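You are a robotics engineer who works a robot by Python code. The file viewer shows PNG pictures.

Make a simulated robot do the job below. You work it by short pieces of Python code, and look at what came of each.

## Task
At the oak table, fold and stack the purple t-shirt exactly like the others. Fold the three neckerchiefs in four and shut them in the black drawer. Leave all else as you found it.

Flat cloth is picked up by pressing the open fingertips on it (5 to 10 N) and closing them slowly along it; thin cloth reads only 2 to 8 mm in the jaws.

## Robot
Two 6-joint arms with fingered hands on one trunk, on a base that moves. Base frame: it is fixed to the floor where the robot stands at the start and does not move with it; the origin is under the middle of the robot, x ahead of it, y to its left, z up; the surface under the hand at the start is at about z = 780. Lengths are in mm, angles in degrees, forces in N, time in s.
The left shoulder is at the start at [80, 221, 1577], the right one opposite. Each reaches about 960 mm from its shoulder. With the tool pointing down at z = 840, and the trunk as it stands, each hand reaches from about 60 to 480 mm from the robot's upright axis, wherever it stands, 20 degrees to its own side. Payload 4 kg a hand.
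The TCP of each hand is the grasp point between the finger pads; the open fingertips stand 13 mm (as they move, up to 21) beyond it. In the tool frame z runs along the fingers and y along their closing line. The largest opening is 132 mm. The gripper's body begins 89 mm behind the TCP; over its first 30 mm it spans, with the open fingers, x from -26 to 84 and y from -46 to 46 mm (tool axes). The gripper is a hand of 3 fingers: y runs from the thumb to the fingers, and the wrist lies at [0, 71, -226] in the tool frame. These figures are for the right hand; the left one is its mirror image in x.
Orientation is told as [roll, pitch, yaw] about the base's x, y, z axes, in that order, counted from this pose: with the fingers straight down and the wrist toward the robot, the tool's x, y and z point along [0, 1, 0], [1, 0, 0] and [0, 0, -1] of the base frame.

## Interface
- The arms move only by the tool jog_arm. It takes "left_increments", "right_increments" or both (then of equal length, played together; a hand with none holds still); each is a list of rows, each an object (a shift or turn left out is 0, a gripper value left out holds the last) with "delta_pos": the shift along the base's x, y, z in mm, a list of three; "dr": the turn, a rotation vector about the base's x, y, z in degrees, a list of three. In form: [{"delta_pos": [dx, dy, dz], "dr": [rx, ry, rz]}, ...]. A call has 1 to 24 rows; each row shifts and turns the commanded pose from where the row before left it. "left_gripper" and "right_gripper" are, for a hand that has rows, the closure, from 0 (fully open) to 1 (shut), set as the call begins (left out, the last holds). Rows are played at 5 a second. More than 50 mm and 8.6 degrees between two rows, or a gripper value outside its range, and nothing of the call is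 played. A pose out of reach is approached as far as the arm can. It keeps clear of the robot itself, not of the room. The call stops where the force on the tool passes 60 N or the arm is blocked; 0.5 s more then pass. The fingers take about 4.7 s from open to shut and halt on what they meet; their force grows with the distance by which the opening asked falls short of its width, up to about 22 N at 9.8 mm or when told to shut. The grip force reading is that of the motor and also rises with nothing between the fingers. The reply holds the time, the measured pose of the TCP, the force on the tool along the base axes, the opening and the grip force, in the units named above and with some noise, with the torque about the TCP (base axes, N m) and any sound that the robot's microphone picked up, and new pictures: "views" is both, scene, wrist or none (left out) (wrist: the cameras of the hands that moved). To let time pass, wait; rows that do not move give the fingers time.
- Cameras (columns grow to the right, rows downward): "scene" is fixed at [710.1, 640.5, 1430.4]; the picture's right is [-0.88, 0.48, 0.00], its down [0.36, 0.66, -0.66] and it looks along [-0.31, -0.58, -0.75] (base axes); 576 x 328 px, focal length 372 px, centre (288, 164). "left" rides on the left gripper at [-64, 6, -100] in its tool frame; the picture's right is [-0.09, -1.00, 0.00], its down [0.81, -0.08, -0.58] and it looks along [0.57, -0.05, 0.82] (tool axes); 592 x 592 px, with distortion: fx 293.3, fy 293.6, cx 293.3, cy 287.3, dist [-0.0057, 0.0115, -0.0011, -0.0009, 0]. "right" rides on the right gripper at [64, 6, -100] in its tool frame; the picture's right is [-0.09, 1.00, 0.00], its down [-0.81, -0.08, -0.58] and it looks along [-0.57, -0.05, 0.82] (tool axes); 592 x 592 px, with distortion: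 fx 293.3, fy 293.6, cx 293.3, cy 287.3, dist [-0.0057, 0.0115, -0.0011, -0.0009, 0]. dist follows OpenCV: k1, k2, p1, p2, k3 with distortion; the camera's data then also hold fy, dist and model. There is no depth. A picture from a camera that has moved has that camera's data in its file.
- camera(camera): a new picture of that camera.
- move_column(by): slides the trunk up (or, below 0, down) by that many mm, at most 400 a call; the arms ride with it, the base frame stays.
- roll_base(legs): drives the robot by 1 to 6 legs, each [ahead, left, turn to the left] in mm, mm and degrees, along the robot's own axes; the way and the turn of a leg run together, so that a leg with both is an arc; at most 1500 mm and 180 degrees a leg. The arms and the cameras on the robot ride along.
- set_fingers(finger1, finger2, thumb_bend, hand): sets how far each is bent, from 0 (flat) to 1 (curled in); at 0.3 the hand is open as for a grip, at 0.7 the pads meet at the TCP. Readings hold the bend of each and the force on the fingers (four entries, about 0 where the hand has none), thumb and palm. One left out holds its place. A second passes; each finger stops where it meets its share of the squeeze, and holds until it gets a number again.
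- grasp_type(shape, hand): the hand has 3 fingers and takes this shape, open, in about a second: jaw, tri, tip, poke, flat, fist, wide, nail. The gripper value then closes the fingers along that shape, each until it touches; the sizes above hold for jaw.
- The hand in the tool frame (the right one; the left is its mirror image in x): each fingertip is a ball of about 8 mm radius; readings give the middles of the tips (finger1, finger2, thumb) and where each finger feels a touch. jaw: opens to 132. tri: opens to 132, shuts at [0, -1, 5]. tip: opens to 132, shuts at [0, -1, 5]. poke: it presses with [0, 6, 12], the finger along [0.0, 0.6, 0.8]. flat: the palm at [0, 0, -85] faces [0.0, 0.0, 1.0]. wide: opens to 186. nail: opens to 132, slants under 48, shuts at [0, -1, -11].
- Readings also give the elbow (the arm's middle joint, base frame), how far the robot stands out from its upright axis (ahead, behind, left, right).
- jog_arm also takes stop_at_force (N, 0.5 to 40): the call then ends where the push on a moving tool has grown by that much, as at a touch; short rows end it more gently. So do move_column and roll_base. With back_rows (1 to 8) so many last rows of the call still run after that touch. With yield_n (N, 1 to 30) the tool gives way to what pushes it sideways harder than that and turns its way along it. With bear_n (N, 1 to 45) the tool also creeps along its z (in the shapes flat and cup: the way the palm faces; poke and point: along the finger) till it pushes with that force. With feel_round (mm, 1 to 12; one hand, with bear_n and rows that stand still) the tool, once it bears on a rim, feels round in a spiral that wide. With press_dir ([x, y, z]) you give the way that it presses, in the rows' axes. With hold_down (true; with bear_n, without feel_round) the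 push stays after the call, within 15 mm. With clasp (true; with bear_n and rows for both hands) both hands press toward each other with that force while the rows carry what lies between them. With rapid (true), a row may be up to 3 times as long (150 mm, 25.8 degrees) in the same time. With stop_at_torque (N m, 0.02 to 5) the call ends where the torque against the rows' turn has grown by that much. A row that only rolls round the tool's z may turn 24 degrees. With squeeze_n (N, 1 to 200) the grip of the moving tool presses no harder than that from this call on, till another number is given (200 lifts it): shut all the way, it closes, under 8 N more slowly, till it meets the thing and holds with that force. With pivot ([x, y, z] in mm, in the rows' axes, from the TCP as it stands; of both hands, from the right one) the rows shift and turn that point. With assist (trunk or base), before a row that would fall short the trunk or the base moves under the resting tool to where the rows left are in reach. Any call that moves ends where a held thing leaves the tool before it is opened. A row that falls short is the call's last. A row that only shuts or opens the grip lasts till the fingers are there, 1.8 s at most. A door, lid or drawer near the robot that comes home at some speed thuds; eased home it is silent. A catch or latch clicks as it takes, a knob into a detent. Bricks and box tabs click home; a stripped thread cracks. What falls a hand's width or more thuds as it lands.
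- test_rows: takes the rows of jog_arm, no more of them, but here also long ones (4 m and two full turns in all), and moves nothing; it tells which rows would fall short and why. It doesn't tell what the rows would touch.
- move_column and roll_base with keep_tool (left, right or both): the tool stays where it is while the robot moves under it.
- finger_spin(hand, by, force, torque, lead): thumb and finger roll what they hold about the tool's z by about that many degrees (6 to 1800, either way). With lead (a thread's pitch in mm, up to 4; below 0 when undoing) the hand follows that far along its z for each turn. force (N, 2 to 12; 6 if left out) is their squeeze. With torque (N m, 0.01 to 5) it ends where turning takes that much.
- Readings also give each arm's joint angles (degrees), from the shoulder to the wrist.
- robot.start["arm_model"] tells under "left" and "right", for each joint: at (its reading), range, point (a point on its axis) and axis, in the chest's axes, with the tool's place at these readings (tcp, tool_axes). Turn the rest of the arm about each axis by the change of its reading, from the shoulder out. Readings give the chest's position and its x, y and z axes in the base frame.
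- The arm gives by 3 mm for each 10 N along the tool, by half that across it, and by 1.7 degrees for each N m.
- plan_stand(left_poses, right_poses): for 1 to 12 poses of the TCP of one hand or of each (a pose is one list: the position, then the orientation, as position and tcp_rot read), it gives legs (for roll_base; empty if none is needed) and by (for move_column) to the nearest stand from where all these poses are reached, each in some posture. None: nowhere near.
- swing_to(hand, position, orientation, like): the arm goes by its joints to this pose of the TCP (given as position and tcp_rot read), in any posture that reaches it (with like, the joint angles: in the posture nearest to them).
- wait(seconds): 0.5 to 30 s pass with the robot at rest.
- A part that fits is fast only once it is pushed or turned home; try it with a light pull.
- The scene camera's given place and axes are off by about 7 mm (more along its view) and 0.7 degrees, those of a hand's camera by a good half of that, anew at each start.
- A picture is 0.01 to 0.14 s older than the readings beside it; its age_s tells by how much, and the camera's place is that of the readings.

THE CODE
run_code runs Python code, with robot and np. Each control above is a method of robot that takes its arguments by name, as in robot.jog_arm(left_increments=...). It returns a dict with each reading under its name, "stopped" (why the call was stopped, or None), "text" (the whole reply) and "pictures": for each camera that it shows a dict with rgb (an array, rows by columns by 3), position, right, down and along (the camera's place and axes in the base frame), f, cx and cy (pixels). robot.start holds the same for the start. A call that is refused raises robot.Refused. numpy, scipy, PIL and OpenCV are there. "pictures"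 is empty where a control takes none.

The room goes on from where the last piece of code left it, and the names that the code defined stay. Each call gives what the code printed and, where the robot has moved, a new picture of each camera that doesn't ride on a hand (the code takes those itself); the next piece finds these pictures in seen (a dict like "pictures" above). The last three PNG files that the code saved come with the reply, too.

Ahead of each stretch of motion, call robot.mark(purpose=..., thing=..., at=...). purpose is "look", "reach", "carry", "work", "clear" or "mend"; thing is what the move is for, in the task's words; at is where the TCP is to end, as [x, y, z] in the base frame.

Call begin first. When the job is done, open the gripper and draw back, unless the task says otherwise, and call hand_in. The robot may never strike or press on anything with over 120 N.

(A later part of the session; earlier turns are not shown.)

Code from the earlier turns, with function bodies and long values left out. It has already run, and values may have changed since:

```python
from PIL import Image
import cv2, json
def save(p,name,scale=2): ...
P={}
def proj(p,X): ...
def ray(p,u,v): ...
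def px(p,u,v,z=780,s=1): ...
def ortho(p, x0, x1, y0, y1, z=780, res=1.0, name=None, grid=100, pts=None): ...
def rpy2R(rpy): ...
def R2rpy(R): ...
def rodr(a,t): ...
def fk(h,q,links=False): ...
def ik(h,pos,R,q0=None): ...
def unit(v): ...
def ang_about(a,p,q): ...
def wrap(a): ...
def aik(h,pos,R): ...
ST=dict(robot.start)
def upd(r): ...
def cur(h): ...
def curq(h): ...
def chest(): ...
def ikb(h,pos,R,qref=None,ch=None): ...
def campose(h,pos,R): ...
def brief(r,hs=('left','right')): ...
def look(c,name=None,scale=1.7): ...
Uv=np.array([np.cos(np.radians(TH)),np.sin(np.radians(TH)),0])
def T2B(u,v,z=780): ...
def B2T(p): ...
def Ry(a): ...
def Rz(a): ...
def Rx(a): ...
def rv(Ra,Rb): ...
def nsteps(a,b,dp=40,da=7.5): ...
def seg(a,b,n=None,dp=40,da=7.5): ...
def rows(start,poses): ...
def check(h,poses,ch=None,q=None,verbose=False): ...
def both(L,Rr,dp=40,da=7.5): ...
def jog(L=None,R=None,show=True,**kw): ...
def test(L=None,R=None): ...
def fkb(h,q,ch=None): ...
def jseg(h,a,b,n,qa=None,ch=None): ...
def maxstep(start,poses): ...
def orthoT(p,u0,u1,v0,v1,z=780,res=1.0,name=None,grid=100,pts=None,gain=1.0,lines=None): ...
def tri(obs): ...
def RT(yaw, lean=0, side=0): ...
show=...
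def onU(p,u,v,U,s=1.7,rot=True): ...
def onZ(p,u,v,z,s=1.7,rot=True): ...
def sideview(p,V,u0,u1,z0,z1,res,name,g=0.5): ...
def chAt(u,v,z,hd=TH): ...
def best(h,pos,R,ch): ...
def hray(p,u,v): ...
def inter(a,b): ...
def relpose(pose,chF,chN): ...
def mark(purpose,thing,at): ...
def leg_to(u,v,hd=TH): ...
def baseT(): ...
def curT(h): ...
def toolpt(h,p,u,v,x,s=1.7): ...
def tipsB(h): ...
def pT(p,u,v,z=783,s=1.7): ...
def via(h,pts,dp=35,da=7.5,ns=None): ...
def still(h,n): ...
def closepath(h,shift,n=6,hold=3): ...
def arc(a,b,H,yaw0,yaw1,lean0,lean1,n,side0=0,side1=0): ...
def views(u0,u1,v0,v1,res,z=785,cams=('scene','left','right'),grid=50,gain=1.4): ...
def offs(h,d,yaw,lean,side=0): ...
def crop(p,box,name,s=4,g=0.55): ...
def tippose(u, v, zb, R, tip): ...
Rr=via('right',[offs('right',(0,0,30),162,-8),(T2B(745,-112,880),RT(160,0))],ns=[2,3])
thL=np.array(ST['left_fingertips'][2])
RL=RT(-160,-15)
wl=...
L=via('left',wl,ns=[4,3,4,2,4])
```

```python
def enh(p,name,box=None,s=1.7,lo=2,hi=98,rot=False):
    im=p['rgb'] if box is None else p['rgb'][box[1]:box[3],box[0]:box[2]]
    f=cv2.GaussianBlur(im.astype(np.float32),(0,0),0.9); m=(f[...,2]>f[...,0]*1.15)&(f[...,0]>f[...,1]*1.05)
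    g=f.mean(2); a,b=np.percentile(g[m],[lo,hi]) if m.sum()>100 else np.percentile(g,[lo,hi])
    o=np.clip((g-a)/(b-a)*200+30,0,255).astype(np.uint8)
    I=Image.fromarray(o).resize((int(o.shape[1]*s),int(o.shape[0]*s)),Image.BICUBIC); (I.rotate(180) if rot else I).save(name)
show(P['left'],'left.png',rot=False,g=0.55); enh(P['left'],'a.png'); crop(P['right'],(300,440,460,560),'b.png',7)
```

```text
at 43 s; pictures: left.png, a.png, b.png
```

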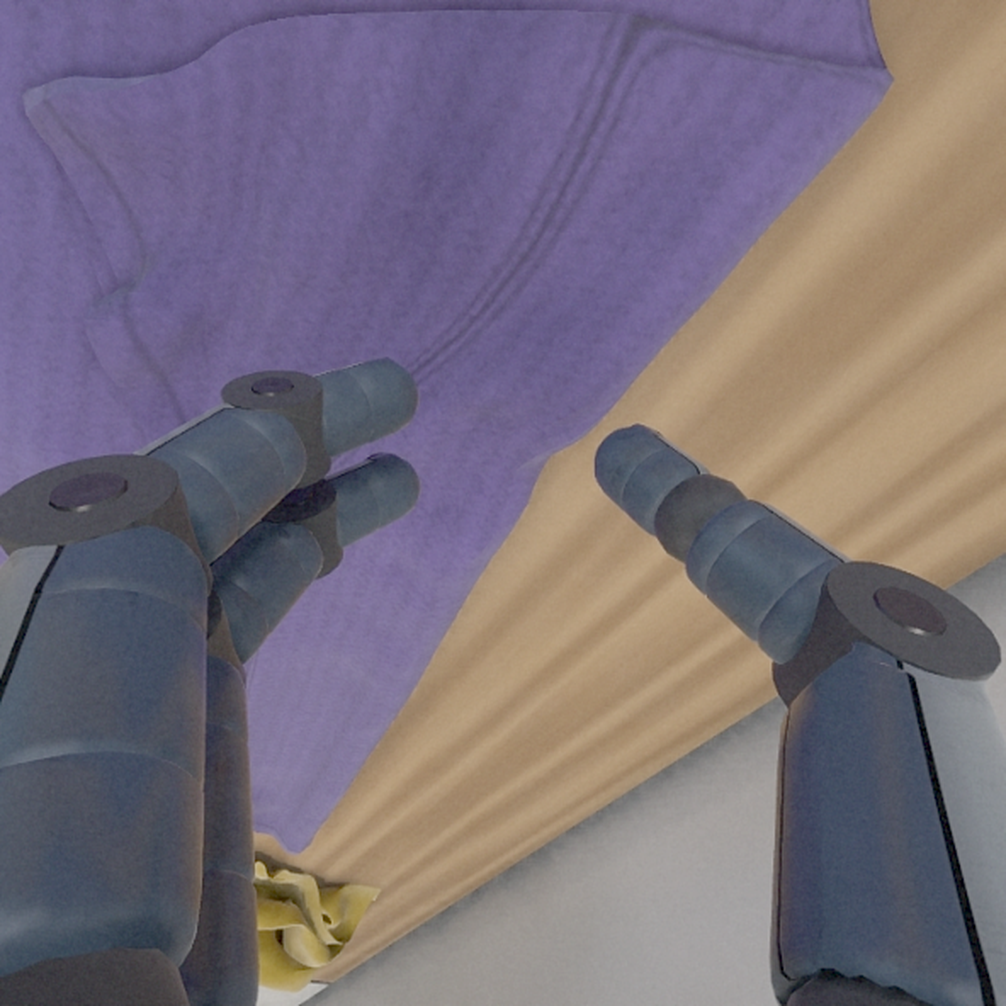

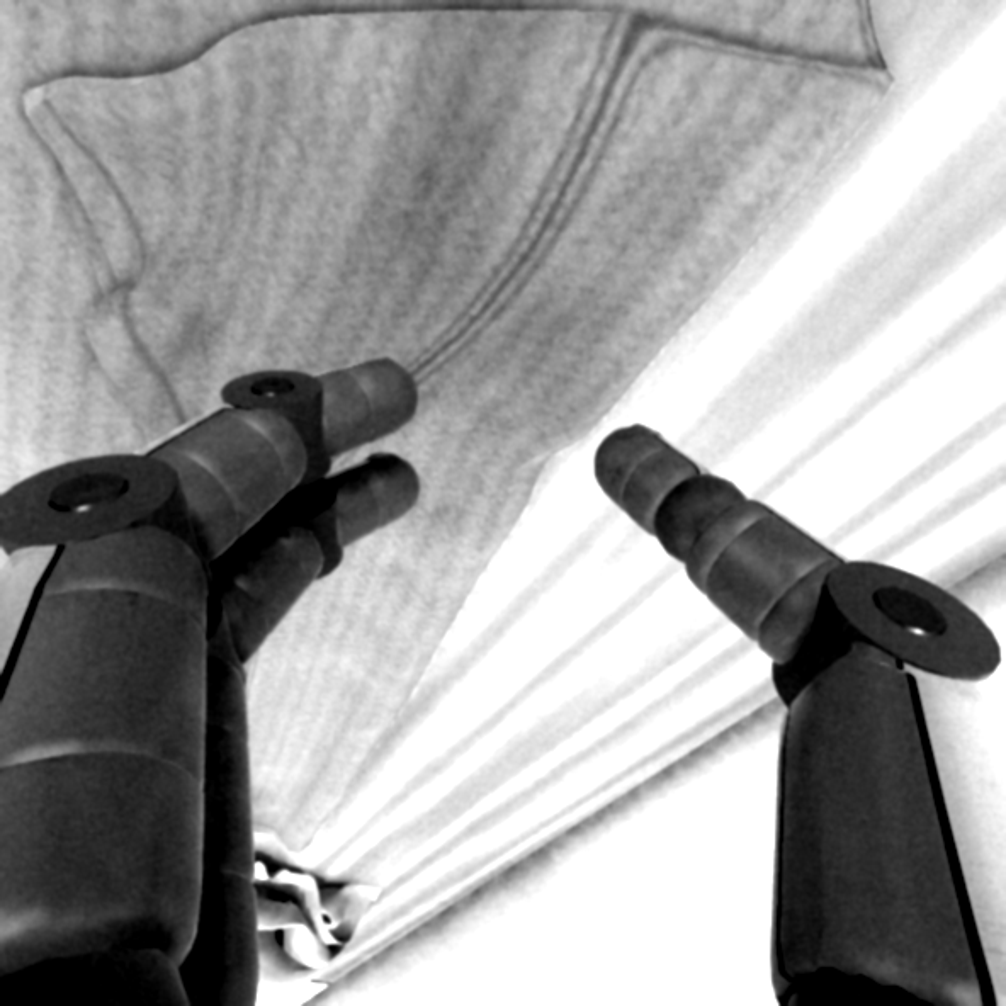

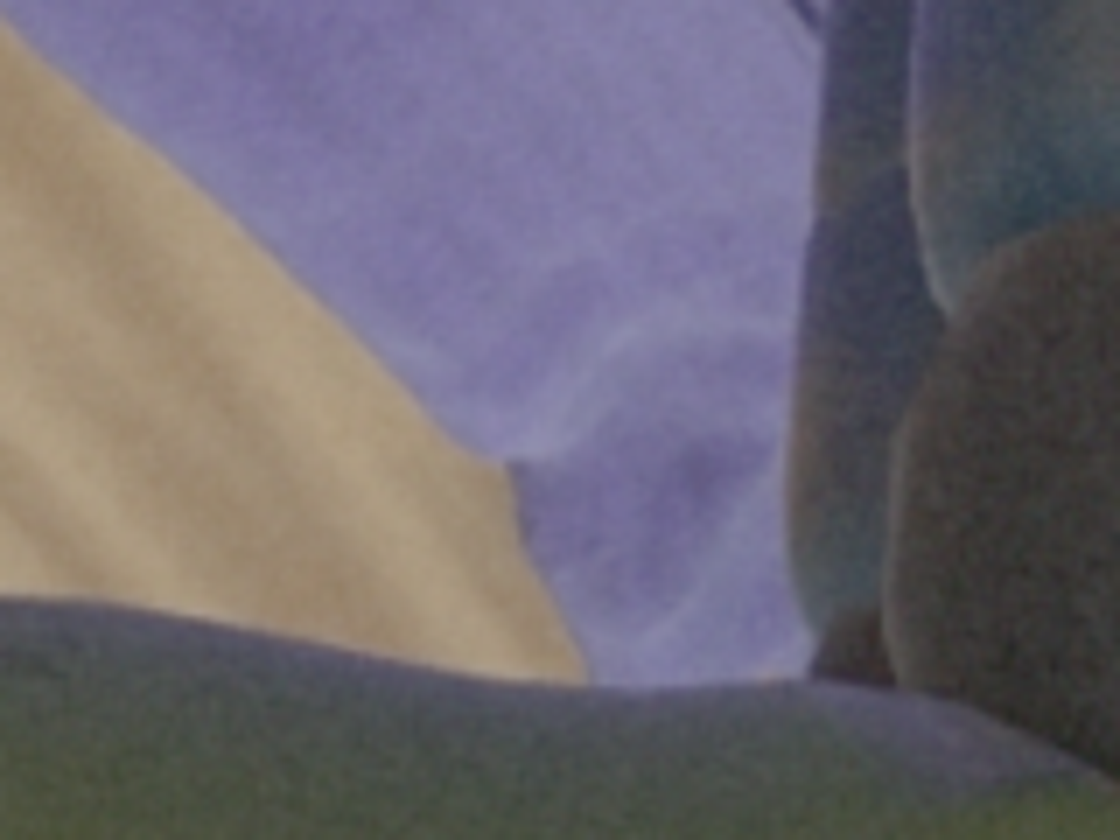

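```python
RL=RT(-160,-15)
L=via('left',[tippose(795,360,825,RL,thL),tippose(795,360,788,RL,thL)],ns=[4,3])
mark('mend','purple t-shirt: straighten the fold',tippose(825,360,785,RL,thL)[0])
r=jog(L,None)
T,R=cur('left')
L=[(T,R)]*4+[(T+Uv*29*i/6,R) for i in range(1,7)]+[(T+Uv*29,R)]
r=jog(L,None,bear_n=5,press_dir=[0,0,-1]); print(np.round(B2T(tipsB('left')[2]),1))
show(look('left'),'left.png',rot=False,g=0.55); orthoT(look('right'),400,1000,-250,650,z=790,res=0.9,name='a.png',gain=1.7,grid=50)
```

```text
t=45.4 stopped=None base=[211.1, 189.8, 16.1] chest_z=1292.9
 left: p=[644.2, 549.2, 806.5] rot=[-5.5, -13.9, -143.0] F=[0.8, 1.0, 1.9] w=38.9 gf=0.0 q=[-3.2, 10.6, 0.0, 104.6, -14.2, -92.4, -162.1]
t=48.2 stopped=None base=[211.1, 189.8, 16.1] chest_z=1292.9
 left: p=[672.8, 556.9, 803.3] rot=[-5.5, -13.8, -143.0] F=[-1.8, -0.8, 6.5] w=38.9 gf=0.1 q=[-3.1, 14.7, 0.0, 98.4, -14.3, -90.3, -161.6]
[824.  359.8 793. ]
at 48 s; pictures: scene, left.png, a.png
```

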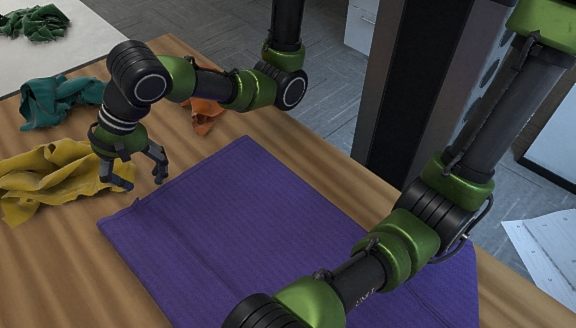

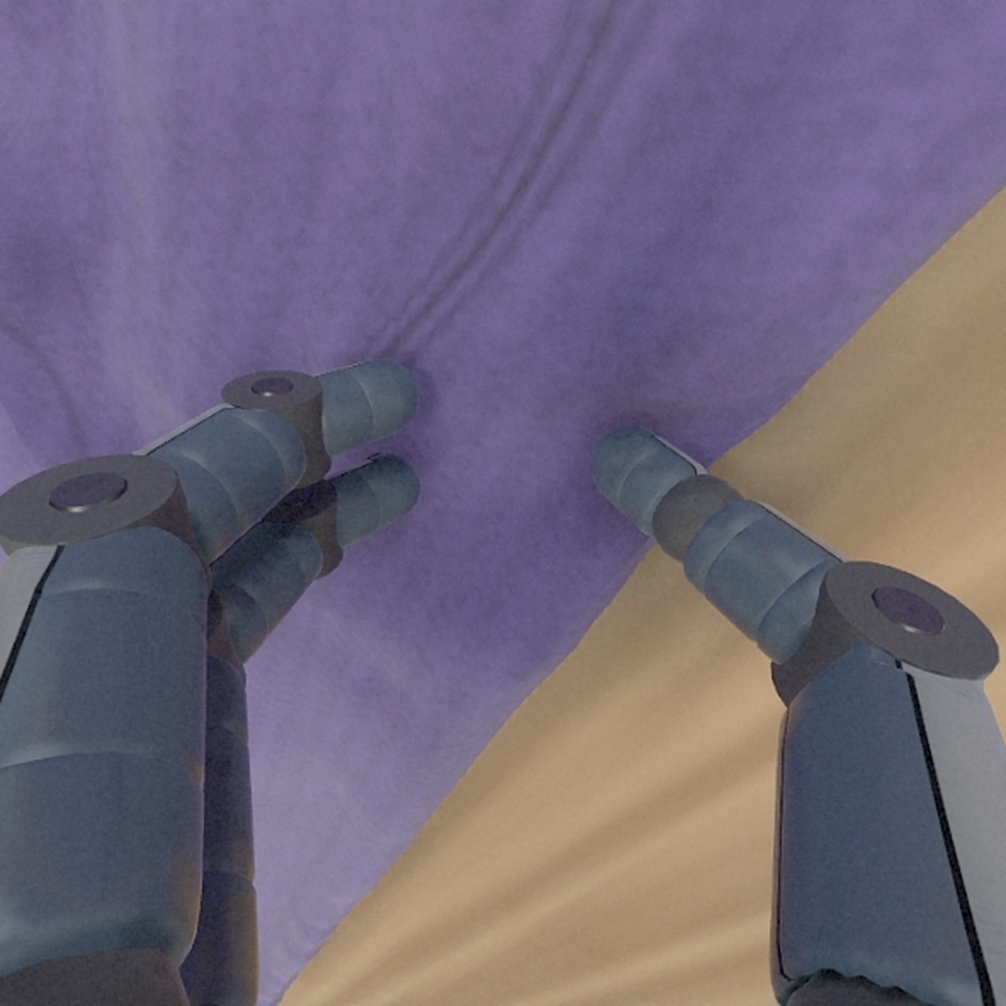

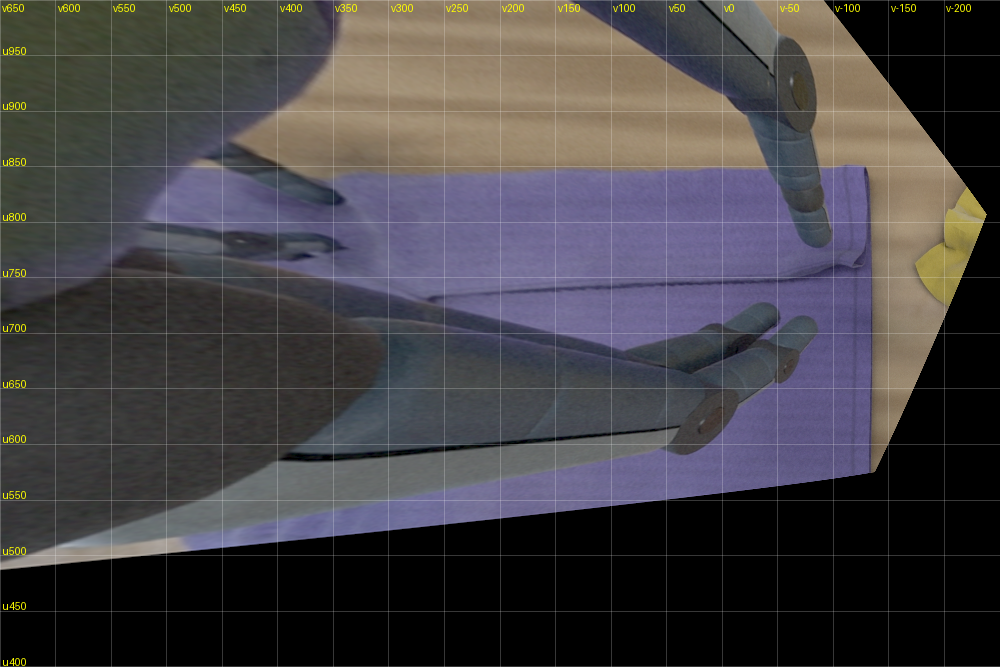

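```python
for ub,vb,cz in [(120,160,1430),(80,160,1400),(120,190,1430),(150,170,1450)]:
    ch=chAt(ub,vb,cz); print('stand',ub,vb,cz)
    for h,pts in (('left',[(365,388,860,-175,0),(365,388,795,-175,0),(574,388,930,-165,-8),(775,388,812,-162,-15),(850,388,815,-160,-10)]),('right',[(490,-108,860,155,0),(490,-108,795,155,0),(574,-108,850,155,-8),(635,-108,805,158,-15),(710,-108,812,158,-10)])):
        for u,v,z,yw,ln in pts:
            q,mg=best(h,T2B(u,v,z),RT(yw,ln),ch); print('  ',h,u,np.round(q),round(mg))
```

```text
stand 120 160 1430
   left 365 [  -0.  -47.  133.   -5.  -47. -173.] -1
   left 365 [  -0.  -44.  121.   -6.  -37. -171.] 1
   left 574 [  -2.   -4.  119.  -11.  -84. -165.] 7
   left 775 [  -2.   33.   49.  -14.  -59. -157.] 15
   left 850 [0. 0. 0. 0. 0. 0.] -99
   right 490 [   5.  -24.  123.  -15.  -61. -157.] 15
   right 490 [   5.  -24.  111.  -17.  -51. -154.] 18
   right 574 [   3.   -6.  107.  -15.  -72. -158.] 14
   right 635 [   3.    7.   85.  -14.  -69. -161.] 11
   right 710 [   3.   16.   74.  -14.  -63. -159.] 13
stand 80 160 1400
   left 365 [  -0.  -40.  136.   -4.  -56. -174.] -2
   left 365 [  -0.  -39.  124.   -5.  -46. -173.] -1
   left 574 [  -2.    3.  116.  -11.  -89. -166.] 6
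   left 775 [  -2.   42.   38.  -14.  -57. -157.] 15
   left 850 [0. 0. 0. 0. 0. 0.] -99
   right 490 [   4.  -17.  123.  -14.  -68. -158.] 14
   right 490 [   4.  -18.  112.  -16.  -57. -155.] 17
   right 574 [   3.    1.  105.  -15.  -76. -159.] 13
   right 635 [   3.   14.   82.  -14.  -73. -161.] 11
   right 710 [   2.   23.   70.  -14.  -65. -159.] 13
stand 120 190 1430
   left 365 [ -18.  -46.  133.  -19.  -51. -150.] 14
   left 365 [ -18.  -43.  121.  -22.  -42. -145.] 23
   left 574 [  -7.   -4.  119.  -13.  -85. -161.] 11
   left 775 [  -5.   33.   48.  -15.  -60. -154.] 18
   left 850 [0. 0. 0. 0. 0. 0.] -99
   right 490 [  12.  -23.  122.   -9.  -60. -165.] 7
   right 490 [  12.  -23.  111.  -11.  -49. -163.] 9
   right 574 [   8.   -6.  107.  -12.  -71. -163.] 9
   right 635 [   7.    8.   85.  -12.  -68. -165.] 7
   right 710 [   6.   17.   74.  -12.  -62. -162.] 10
stand 150 170 1450
   left 365 [  -9.  -51.  131.  -14.  -42. -158.] 14
   left 365 [  -9.  -47.  118.  -17.  -33. -155.] 17
   left 574 [  -4.  -10.  121.  -12.  -81. -163.] 9
   left 775 [  -3.   27.   55.  -15.  -60. -156.] 16
   left 850 [  -3.   44.   26.  -21.  -44. -147.] 24
   right 490 [   8.  -29.  122.  -13.  -55. -160.] 12
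   right 490 [   8.  -27.  110.  -15.  -45. -156.] 16
   right 574 [   5.  -11.  108.  -14.  -68. -160.] 12
   right 635 [   5.    3.   87.  -13.  -67. -162.] 10
   right 710 [   4.   12.   77.  -14.  -61. -160.] 12
at 48 s; pictures: none, as the robot has not moved
```

```python
mark('reach','near sleeve and hem corner of the purple t-shirt',T2B(365,388,860))
r=upd(robot.move_column(by=148)); brief(r)
r=upd(robot.roll_base(legs=[leg_to(148,178)])); print(baseT(),r['stopped'])
views(300,1000,-250,650,0.9,z=786,gain=1.7)
L=jseg('left',cur('left'),(T2B(372,388,865),RT(-176,0)),13); Rr=jseg('right',cur('right'),(T2B(495,-108,865),RT(154,0)),13)
print(check('left',L),check('right',Rr),maxstep(cur('left'),L),[round(p[0][2]) for p in L]); test(L,Rr)
```

```text
t=50.8 stopped=None base=[211.1, 189.8, 16.1] chest_z=1440.5
 left: p=[672.7, 557.4, 949.0] rot=[-5.5, -14.0, -143.0] F=[1.5, 0.3, 0.1] w=38.9 gf=0.1 q=[-3.0, 14.6, 0.0, 98.3, -14.1, -90.2, -161.7]
 right: p=[739.0, 101.8, 1011.1] rot=[0.9, -3.0, 177.3] F=[0.1, -0.6, -0.9] w=36.7 gf=0.1 q=[-1.5, 2.0, 0.0, 124.7, -12.8, -91.5, -164.3]
(array([147., 183.]), 16.2) None
(np.float64(10.8), np.float64(4.9), array([ -13.,  -49.,  133.,  -15.,  -46., -156.])) (np.float64(7.9), np.float64(2.8), array([  10.,  -27.,  124.,  -12.,  -58., -161.])) (np.float64(32.2), np.float64(1.8)) [927, 906, 889, 874, 862, 853, 847, 843, 843, 844, 849, 856, 865]
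every row is in reach
left fingertips at the last pose, as now bent (base frame): [[218.0, 477.0, 861.0], [227.0, 455.0, 861.0], [276.0, 485.0, 862.0]]
right fingertips at the last pose, as now bent (base frame): [[475.0, 25.0, 861.0], [481.0, 49.0, 861.0], [532.0, 27.0, 862.0]]
at 53 s; pictures: scene, o_scene.png, o_left.png, o_right.png
```

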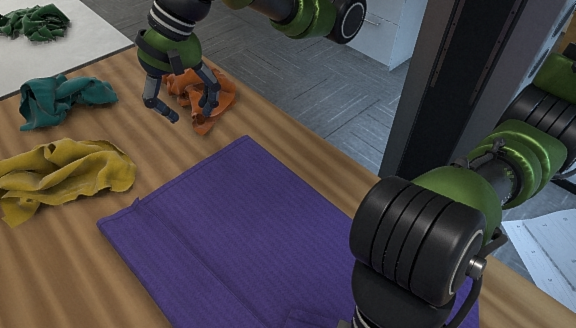

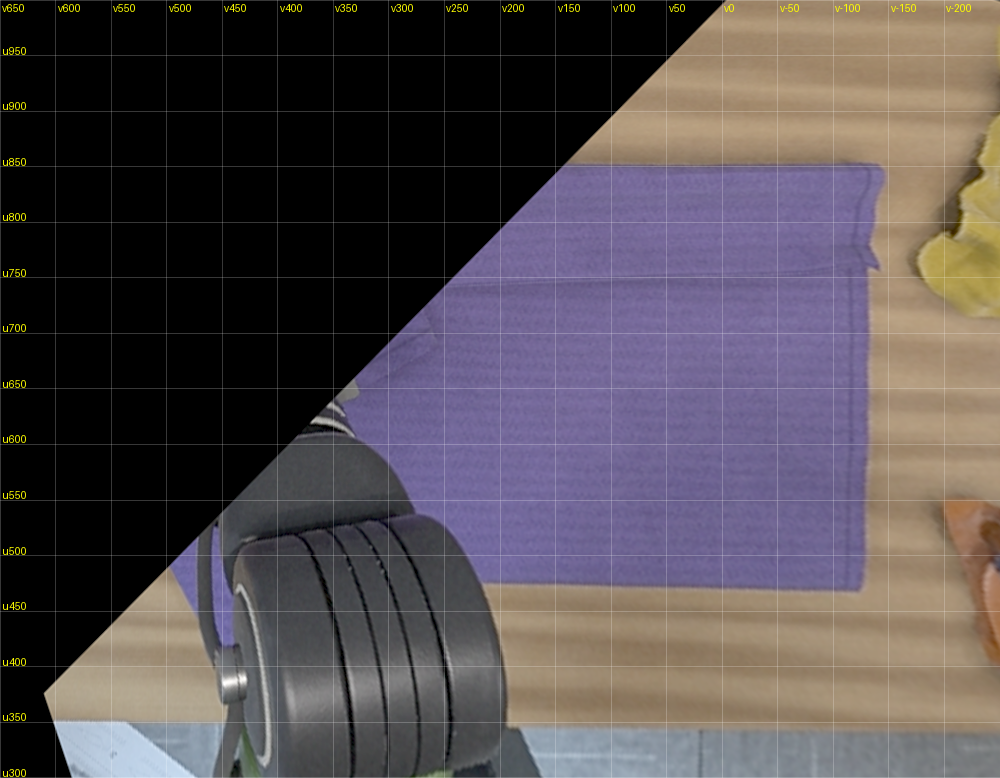

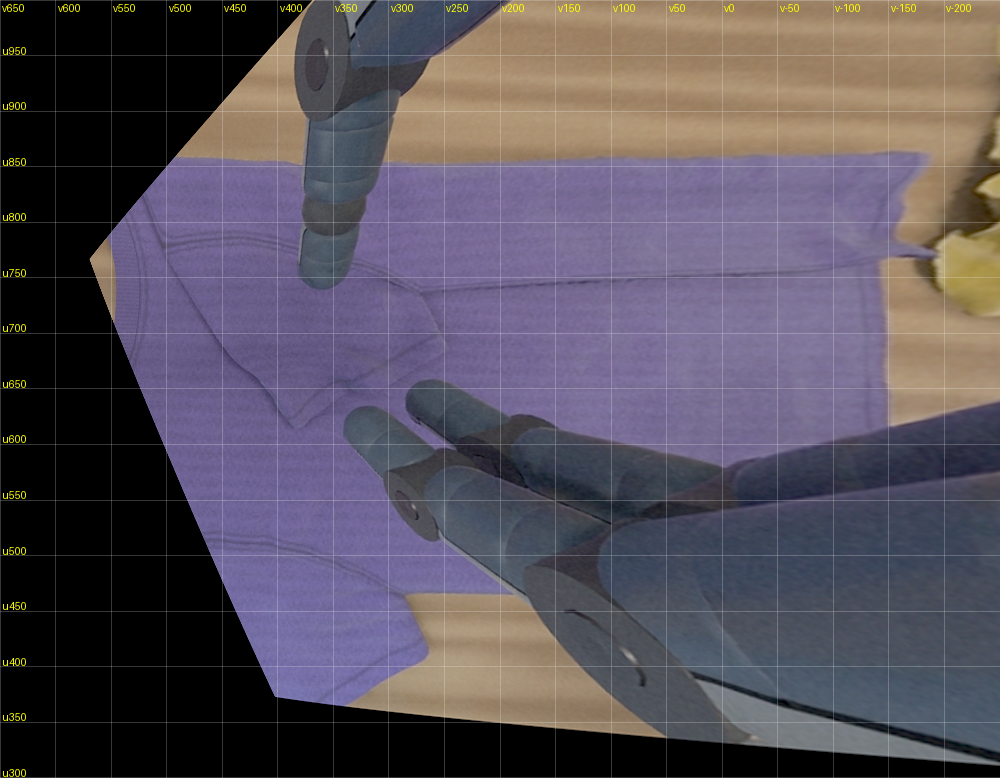

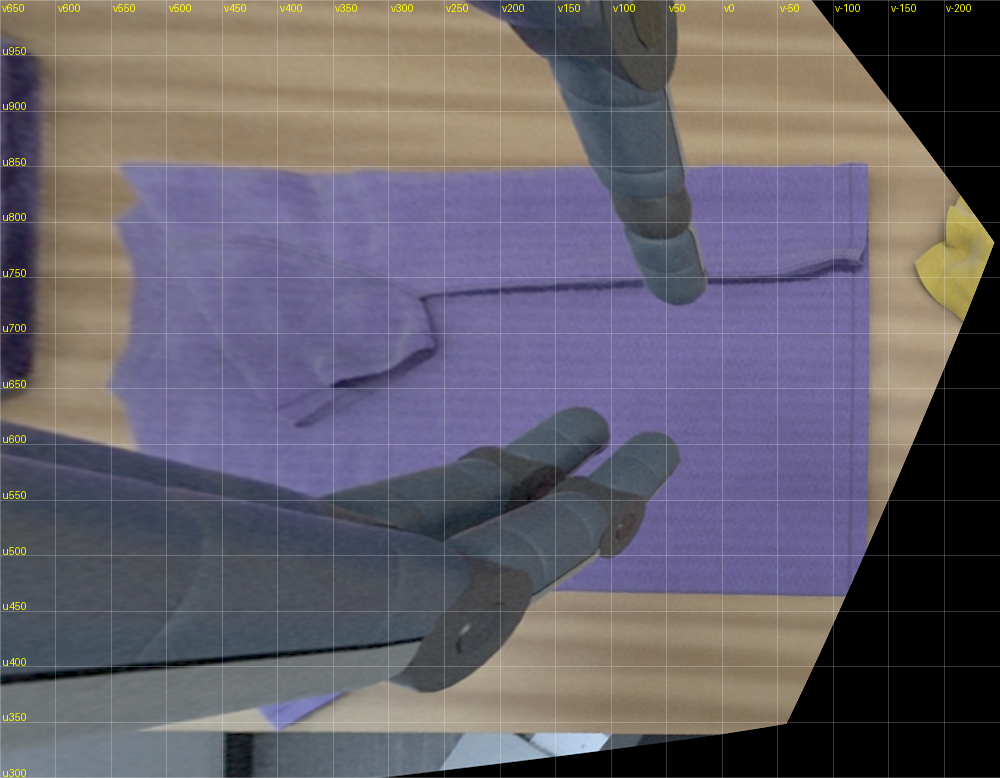

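```python
L=seg(cur('left'),(T2B(382,394,860),RT(-180,0)),10); Rr=seg(cur('right'),(T2B(495,-100,860),RT(153,0)),10)
print(check('left',L),check('right',Rr))
r=jog(L,Rr,left_gripper=0.74,right_gripper=0.74)
orthoT(look('left'),300,520,250,520,z=783,res=0.35,name='a.png',gain=1.6,grid=20)
orthoT(look('right'),400,620,-220,50,z=783,res=0.35,name='b.png',gain=1.6,grid=20)
```

```text
(np.float64(-1.7), np.float64(7.6), array([  -5.,  -47.,  131.,   -4.,  -44., -174.])) (np.float64(8.5), np.float64(3.8), array([   8.,  -27.,  123.,  -15.,  -58., -157.]))
t=55.6 stopped=None base=[90.8, 216.7, 16.2] chest_z=1440.5
 left: p=[256.6, 484.2, 861.8] rot=[-0.3, 0.0, -163.8] F=[0.6, 0.5, 0.4] w=36.0 gf=0.1 q=[-6.1, -47.6, 0.0, 131.8, -5.8, -44.5, -171.4]
 right: p=[501.7, 40.8, 860.9] rot=[-0.1, -0.1, 168.9] F=[-0.1, 0.3, -0.4] w=34.6 gf=0.1 q=[8.1, -27.4, 0.0, 123.2, -14.3, -58.3, -157.3]
at 56 s; pictures: scene, a.png, b.png
```

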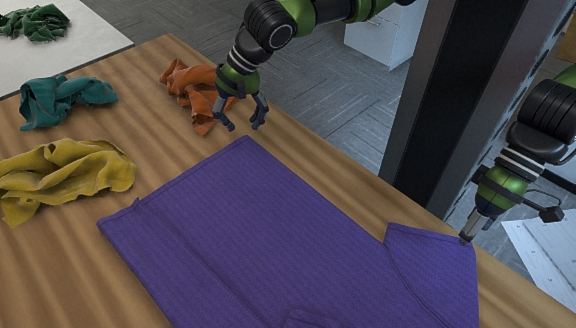

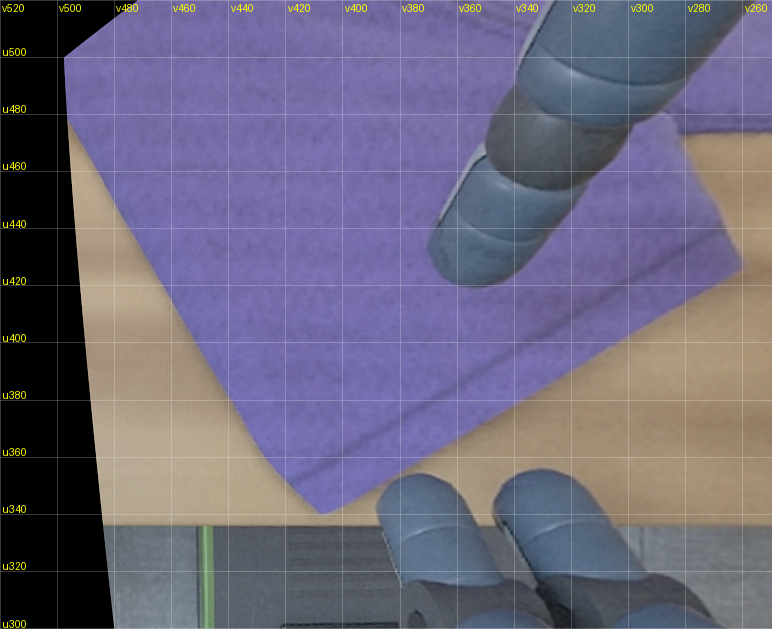

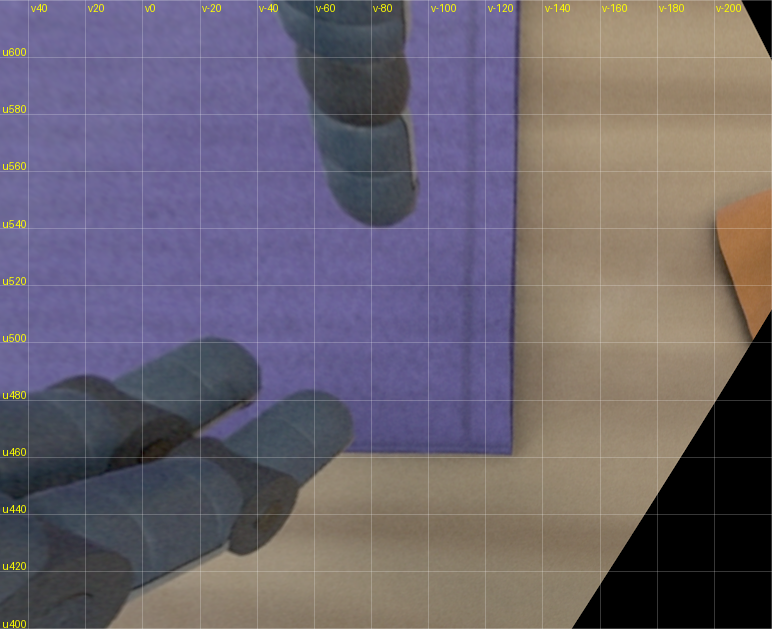

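```python
def pinch(goals,shift,force=7,zfast=802,nfast=None,nclose=6):
    """goals: {hand:(u,v,R)}; descend, press, close"""
    paths={}
    n=nfast or max(nsteps(cur(h),(T2B(g[0],g[1],zfast),g[2]),22) for h,g in goals.items())
    for h,g in goals.items(): paths[h]=seg(cur(h),(T2B(g[0],g[1],zfast),g[2]),n)
    r=jog(paths.get('left'),paths.get('right'),show=False)
    if r['stopped']: print(r['stopped']); return r
    r=jog(*[still(h,5) if h in goals else None for h in('left','right')],bear_n=force,press_dir=[0,0,-1],show=False)
    for h in goals: print(h,'pressed',curT(h),r[h+'_ft_force'])
    kw={h+'_gripper':1 for h in goals}
    r=jog(*[closepath(h,shift[h],nclose) if h in goals else None for h in('left','right')],bear_n=force,press_dir=[0,0,-1],**kw)
    return r
print(ikb('left',T2B(379,405,796),RT(-172)))
mark('reach','near sleeve tip and hem corner of the purple t-shirt',T2B(379,405,795))
r=pinch({'left':(379,405,RT(-172)),'right':(491,-105,RT(153))},{'left':-18,'right':-18}); print(curT('left'),curT('right'))
show(look('left'),'left.png',rot=False,g=0.55); show(look('right'),'right.png',rot=False,g=0.55)
```

```text
(array([  -4.23858334,  -44.1071974 ,  119.32298057,  -12.79801997,
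        -36.660271  , -160.44798379]), np.float64(11.552016209555546))
left pressed [378.7 405.3 795.2] [-0.4, 0.9, 5.9]
right pressed [ 490.3 -105.   795.6] [-1.3, -0.7, 8.1]
t=60.5 stopped=None base=[90.8, 216.7, 16.2] chest_z=1440.4
 left: p=[269.5, 501.2, 795.6] rot=[0.1, 0.2, -156.4] F=[0.3, -0.5, 6.8] w=0.0 gf=22.1 q=[-2.4, -41.9, 0.0, 118.7, -10.1, -37.4, -164.5]
 right: p=[518.1, 30.8, 795.8] rot=[-0.1, 0.5, 169.0] F=[-1.2, 0.4, 6.0] w=0.0 gf=21.8 q=[11.1, -24.2, 0.0, 110.1, -14.2, -47.5, -157.7]
[397.2 407.5 795.6] [ 506.5 -113.2  795.8]
at 61 s; pictures: scene, left.png, right.png
```

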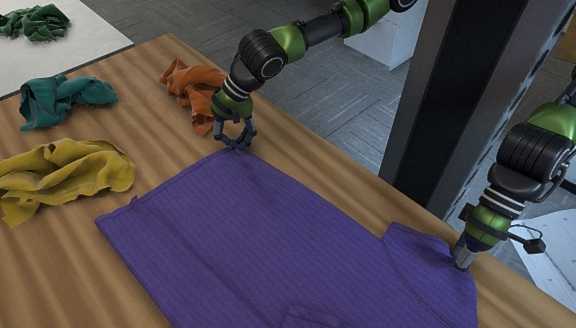

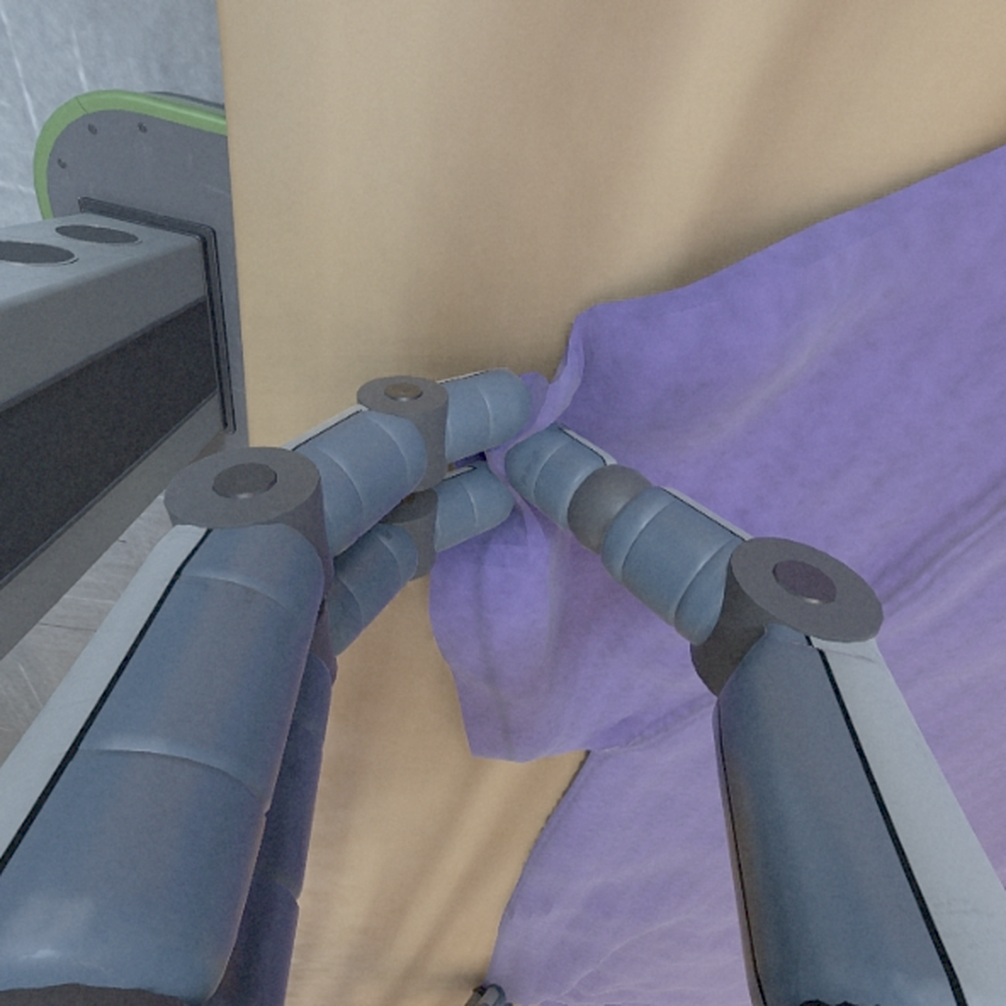

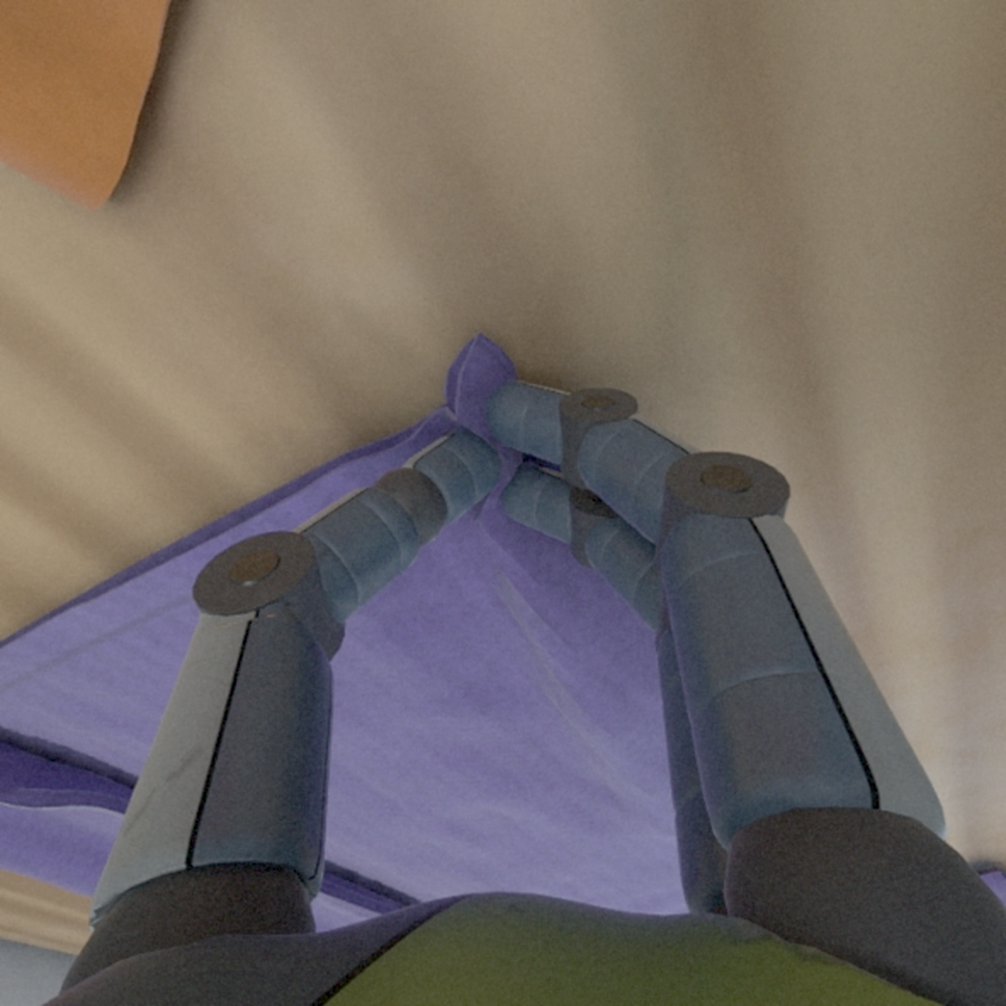

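```python
FL=arc(curT('left'),(756,400,813),120,-172,-162,0,-12,18)
FR=arc(curT('right'),(636,-108,806),48,153,158,0,-15,18)
print(check('left',FL),check('right',FR),maxstep(cur('left'),FL))
mark('work','purple t-shirt: fold near side in',FL[-1][0])
r=jog(FL,FR); print(curT('left'),curT('right'))
views(450,950,-250,650,0.9,z=790,gain=1.7)
```

```text
(np.float64(5.8), np.float64(7.2), array([  -3.,   22.,   63.,  -14.,  -61., -156.])) (np.float64(8.6), np.float64(3.4), array([   6.,    4.,   87.,  -13.,  -68., -163.])) (np.float64(28.0), np.float64(1.3))
t=65.0 stopped=None base=[90.8, 216.7, 16.2] chest_z=1440.5
 left: p=[616.3, 592.4, 810.0] rot=[-3.4, -11.5, -145.4] F=[1.0, -0.1, 1.8] w=0.0 gf=21.9 q=[-2.9, 21.2, 0.0, 65.3, -14.2, -61.1, -156.3]
 right: p=[641.4, 71.4, 803.8] rot=[5.8, -14.0, 173.6] F=[0.5, -0.4, 1.2] w=0.0 gf=22.4 q=[6.3, 3.7, 0.0, 87.8, -12.3, -67.8, -163.9]
[755.7 399.6 810. ] [ 636.2 -108.2  803.8]
at 65 s; pictures: scene, o_scene.png, o_left.png, o_right.png
```

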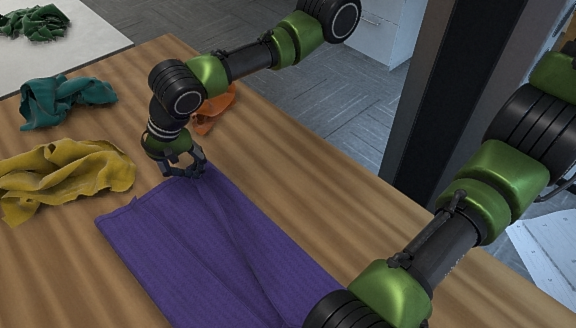

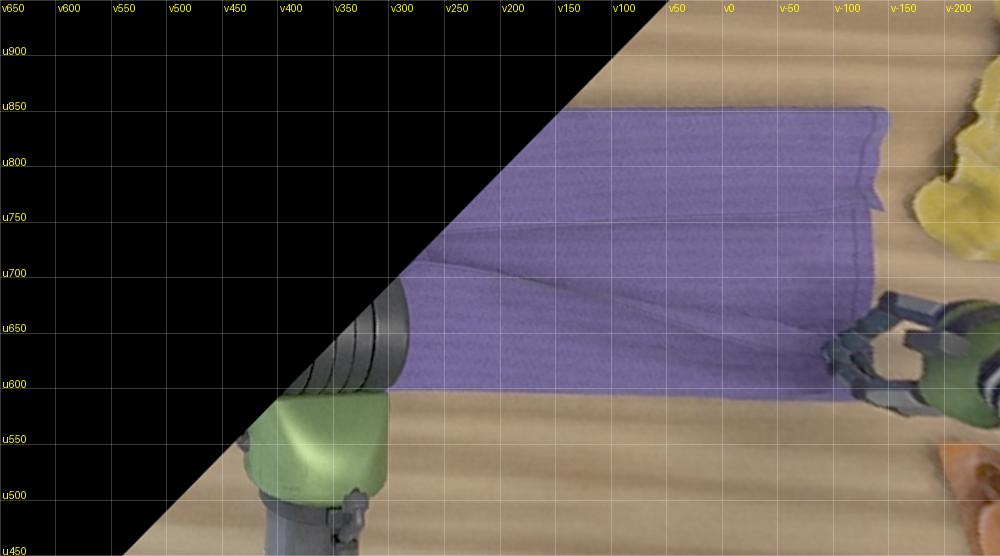

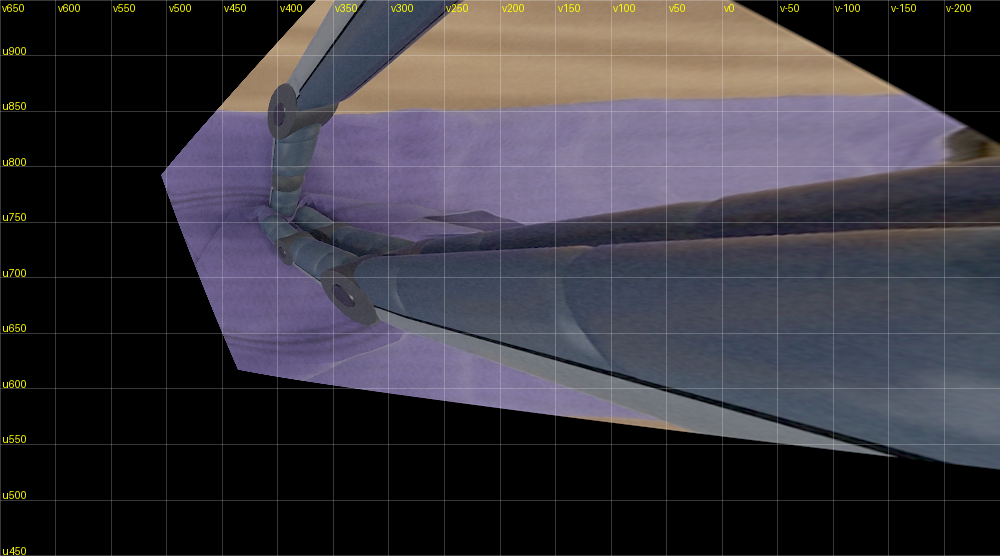

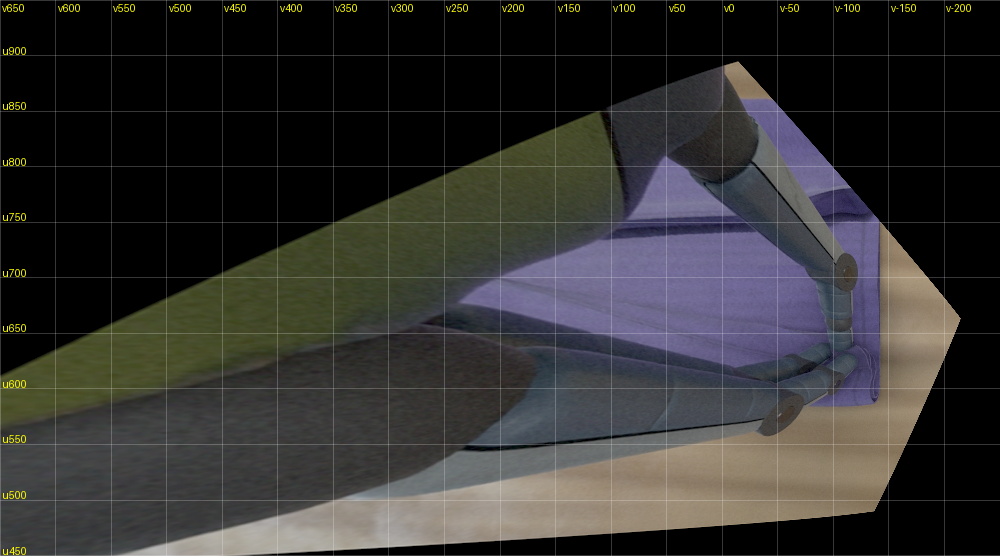

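```python
wl=[(T2B(725,400,865),RT(-163,-10)),(T2B(660,400,912),RT(-165,-8)),(T2B(700,400,865),RT(-163,-10)),(T2B(722,400,813),RT(-162,-12))]
wr=[(T2B(618,-107,828),RT(157,-12)),(T2B(592,-107,842),RT(157,-10)),(T2B(606,-107,828),RT(157,-12)),(T2B(615,-107,806),RT(158,-15))]
L=via('left',wl,ns=[2,3,3,3]); Rr=via('right',wr,ns=[2,3,3,3]); print(check('left',L),check('right',Rr))
r=jog(L,Rr); print(curT('left'),curT('right'))
views(450,950,-250,650,0.9,z=790,gain=1.7,cams=('scene','left'))
```

```text
(np.float64(8.3), np.float64(9.2), array([  -3.,   16.,   73.,  -14.,  -64., -157.])) (np.float64(8.3), np.float64(4.6), array([   6.,    1.,   91.,  -13.,  -68., -164.]))
t=67.7 stopped=None base=[90.8, 216.7, 16.2] chest_z=1440.5
 left: p=[584.5, 584.0, 812.5] rot=[-3.9, -11.5, -145.9] F=[0.6, -0.1, 1.0] w=0.0 gf=22.0 q=[-3.1, 15.4, 0.0, 74.2, -14.1, -64.2, -157.5]
 right: p=[621.4, 66.3, 805.6] rot=[5.9, -14.1, 173.1] F=[1.2, -0.8, 0.8] w=0.0 gf=22.1 q=[6.4, 0.5, 0.0, 91.8, -12.5, -68.8, -163.8]
[722.8 400.3 812.5] [ 615.6 -107.5  805.6]
at 68 s; pictures: scene, o_scene.png, o_left.png
```

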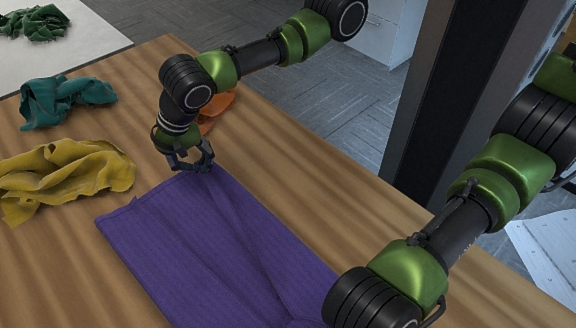

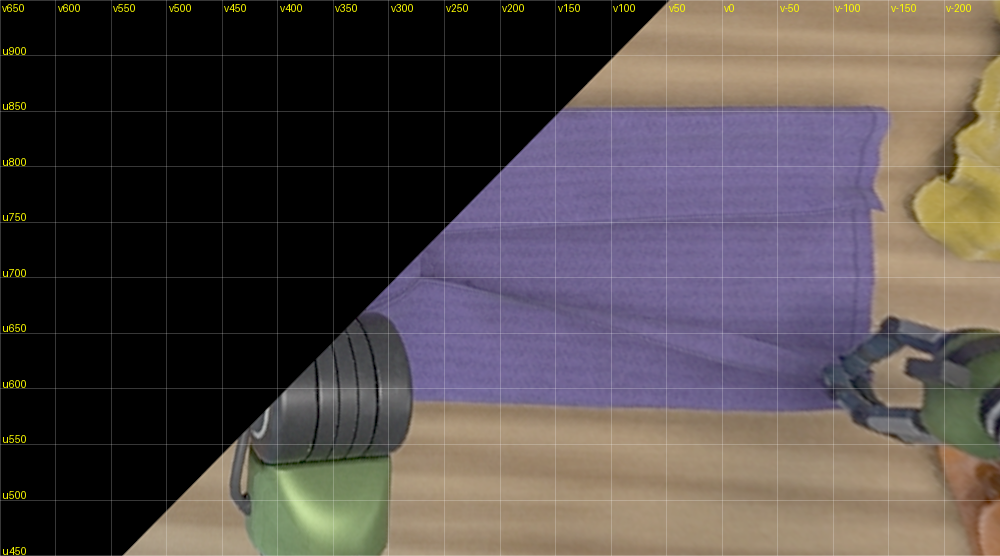

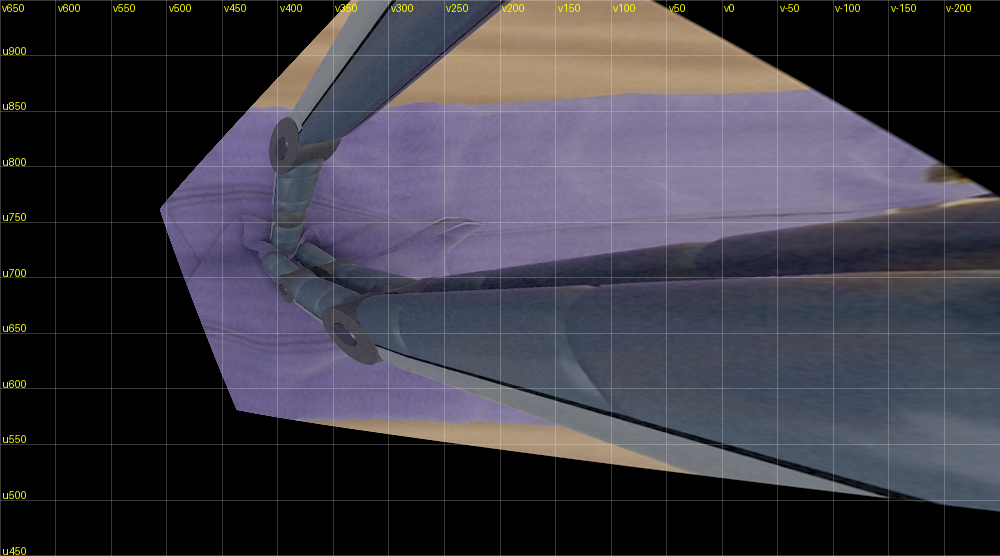

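```python
mark('clear','purple t-shirt',T2B(740,400,930))
L=via('left',[offs('left',(4,0,7),-162,-10),offs('left',(70,0,10),-162,-4),offs('left',(40,0,120),-160,0)],ns=[4,4,4])
Rr=via('right',[offs('right',(4,0,7),158,-12),offs('right',(65,0,9),158,-4),offs('right',(70,0,130),156,0)],ns=[4,4,4])
print(check('left',L),check('right',Rr))
r=jog(L,Rr,left_gripper=0.72,right_gripper=0.72); print(curT('left'),curT('right'))
views(450,950,-250,650,0.9,z=790,gain=1.7)
```

```text
(np.float64(14.6), np.float64(8.4), array([  -3.,   15.,   92.,  -15.,  -71., -157.])) (np.float64(8.4), np.float64(5.5), array([   6.,    4.,  108.,  -12.,  -74., -162.]))
t=71.3 stopped=None base=[90.8, 216.7, 16.2] chest_z=1440.5
 left: p=[622.8, 594.4, 933.2] rot=[-0.1, 0.1, -143.6] F=[0.5, 0.2, -0.1] w=37.1 gf=0.0 q=[-3.6, 14.9, 0.0, 93.5, -16.0, -71.3, -156.2]
 right: p=[688.3, 85.5, 935.0] rot=[-0.2, -0.1, 171.9] F=[0.0, 0.0, -1.3] w=37.4 gf=0.0 q=[6.1, 3.7, 0.0, 108.3, -12.0, -73.8, -162.2]
[762.5 399.7 933.2] [ 685.2 -107.5  935. ]
at 72 s; pictures: scene, o_scene.png, o_left.png, o_right.png
```

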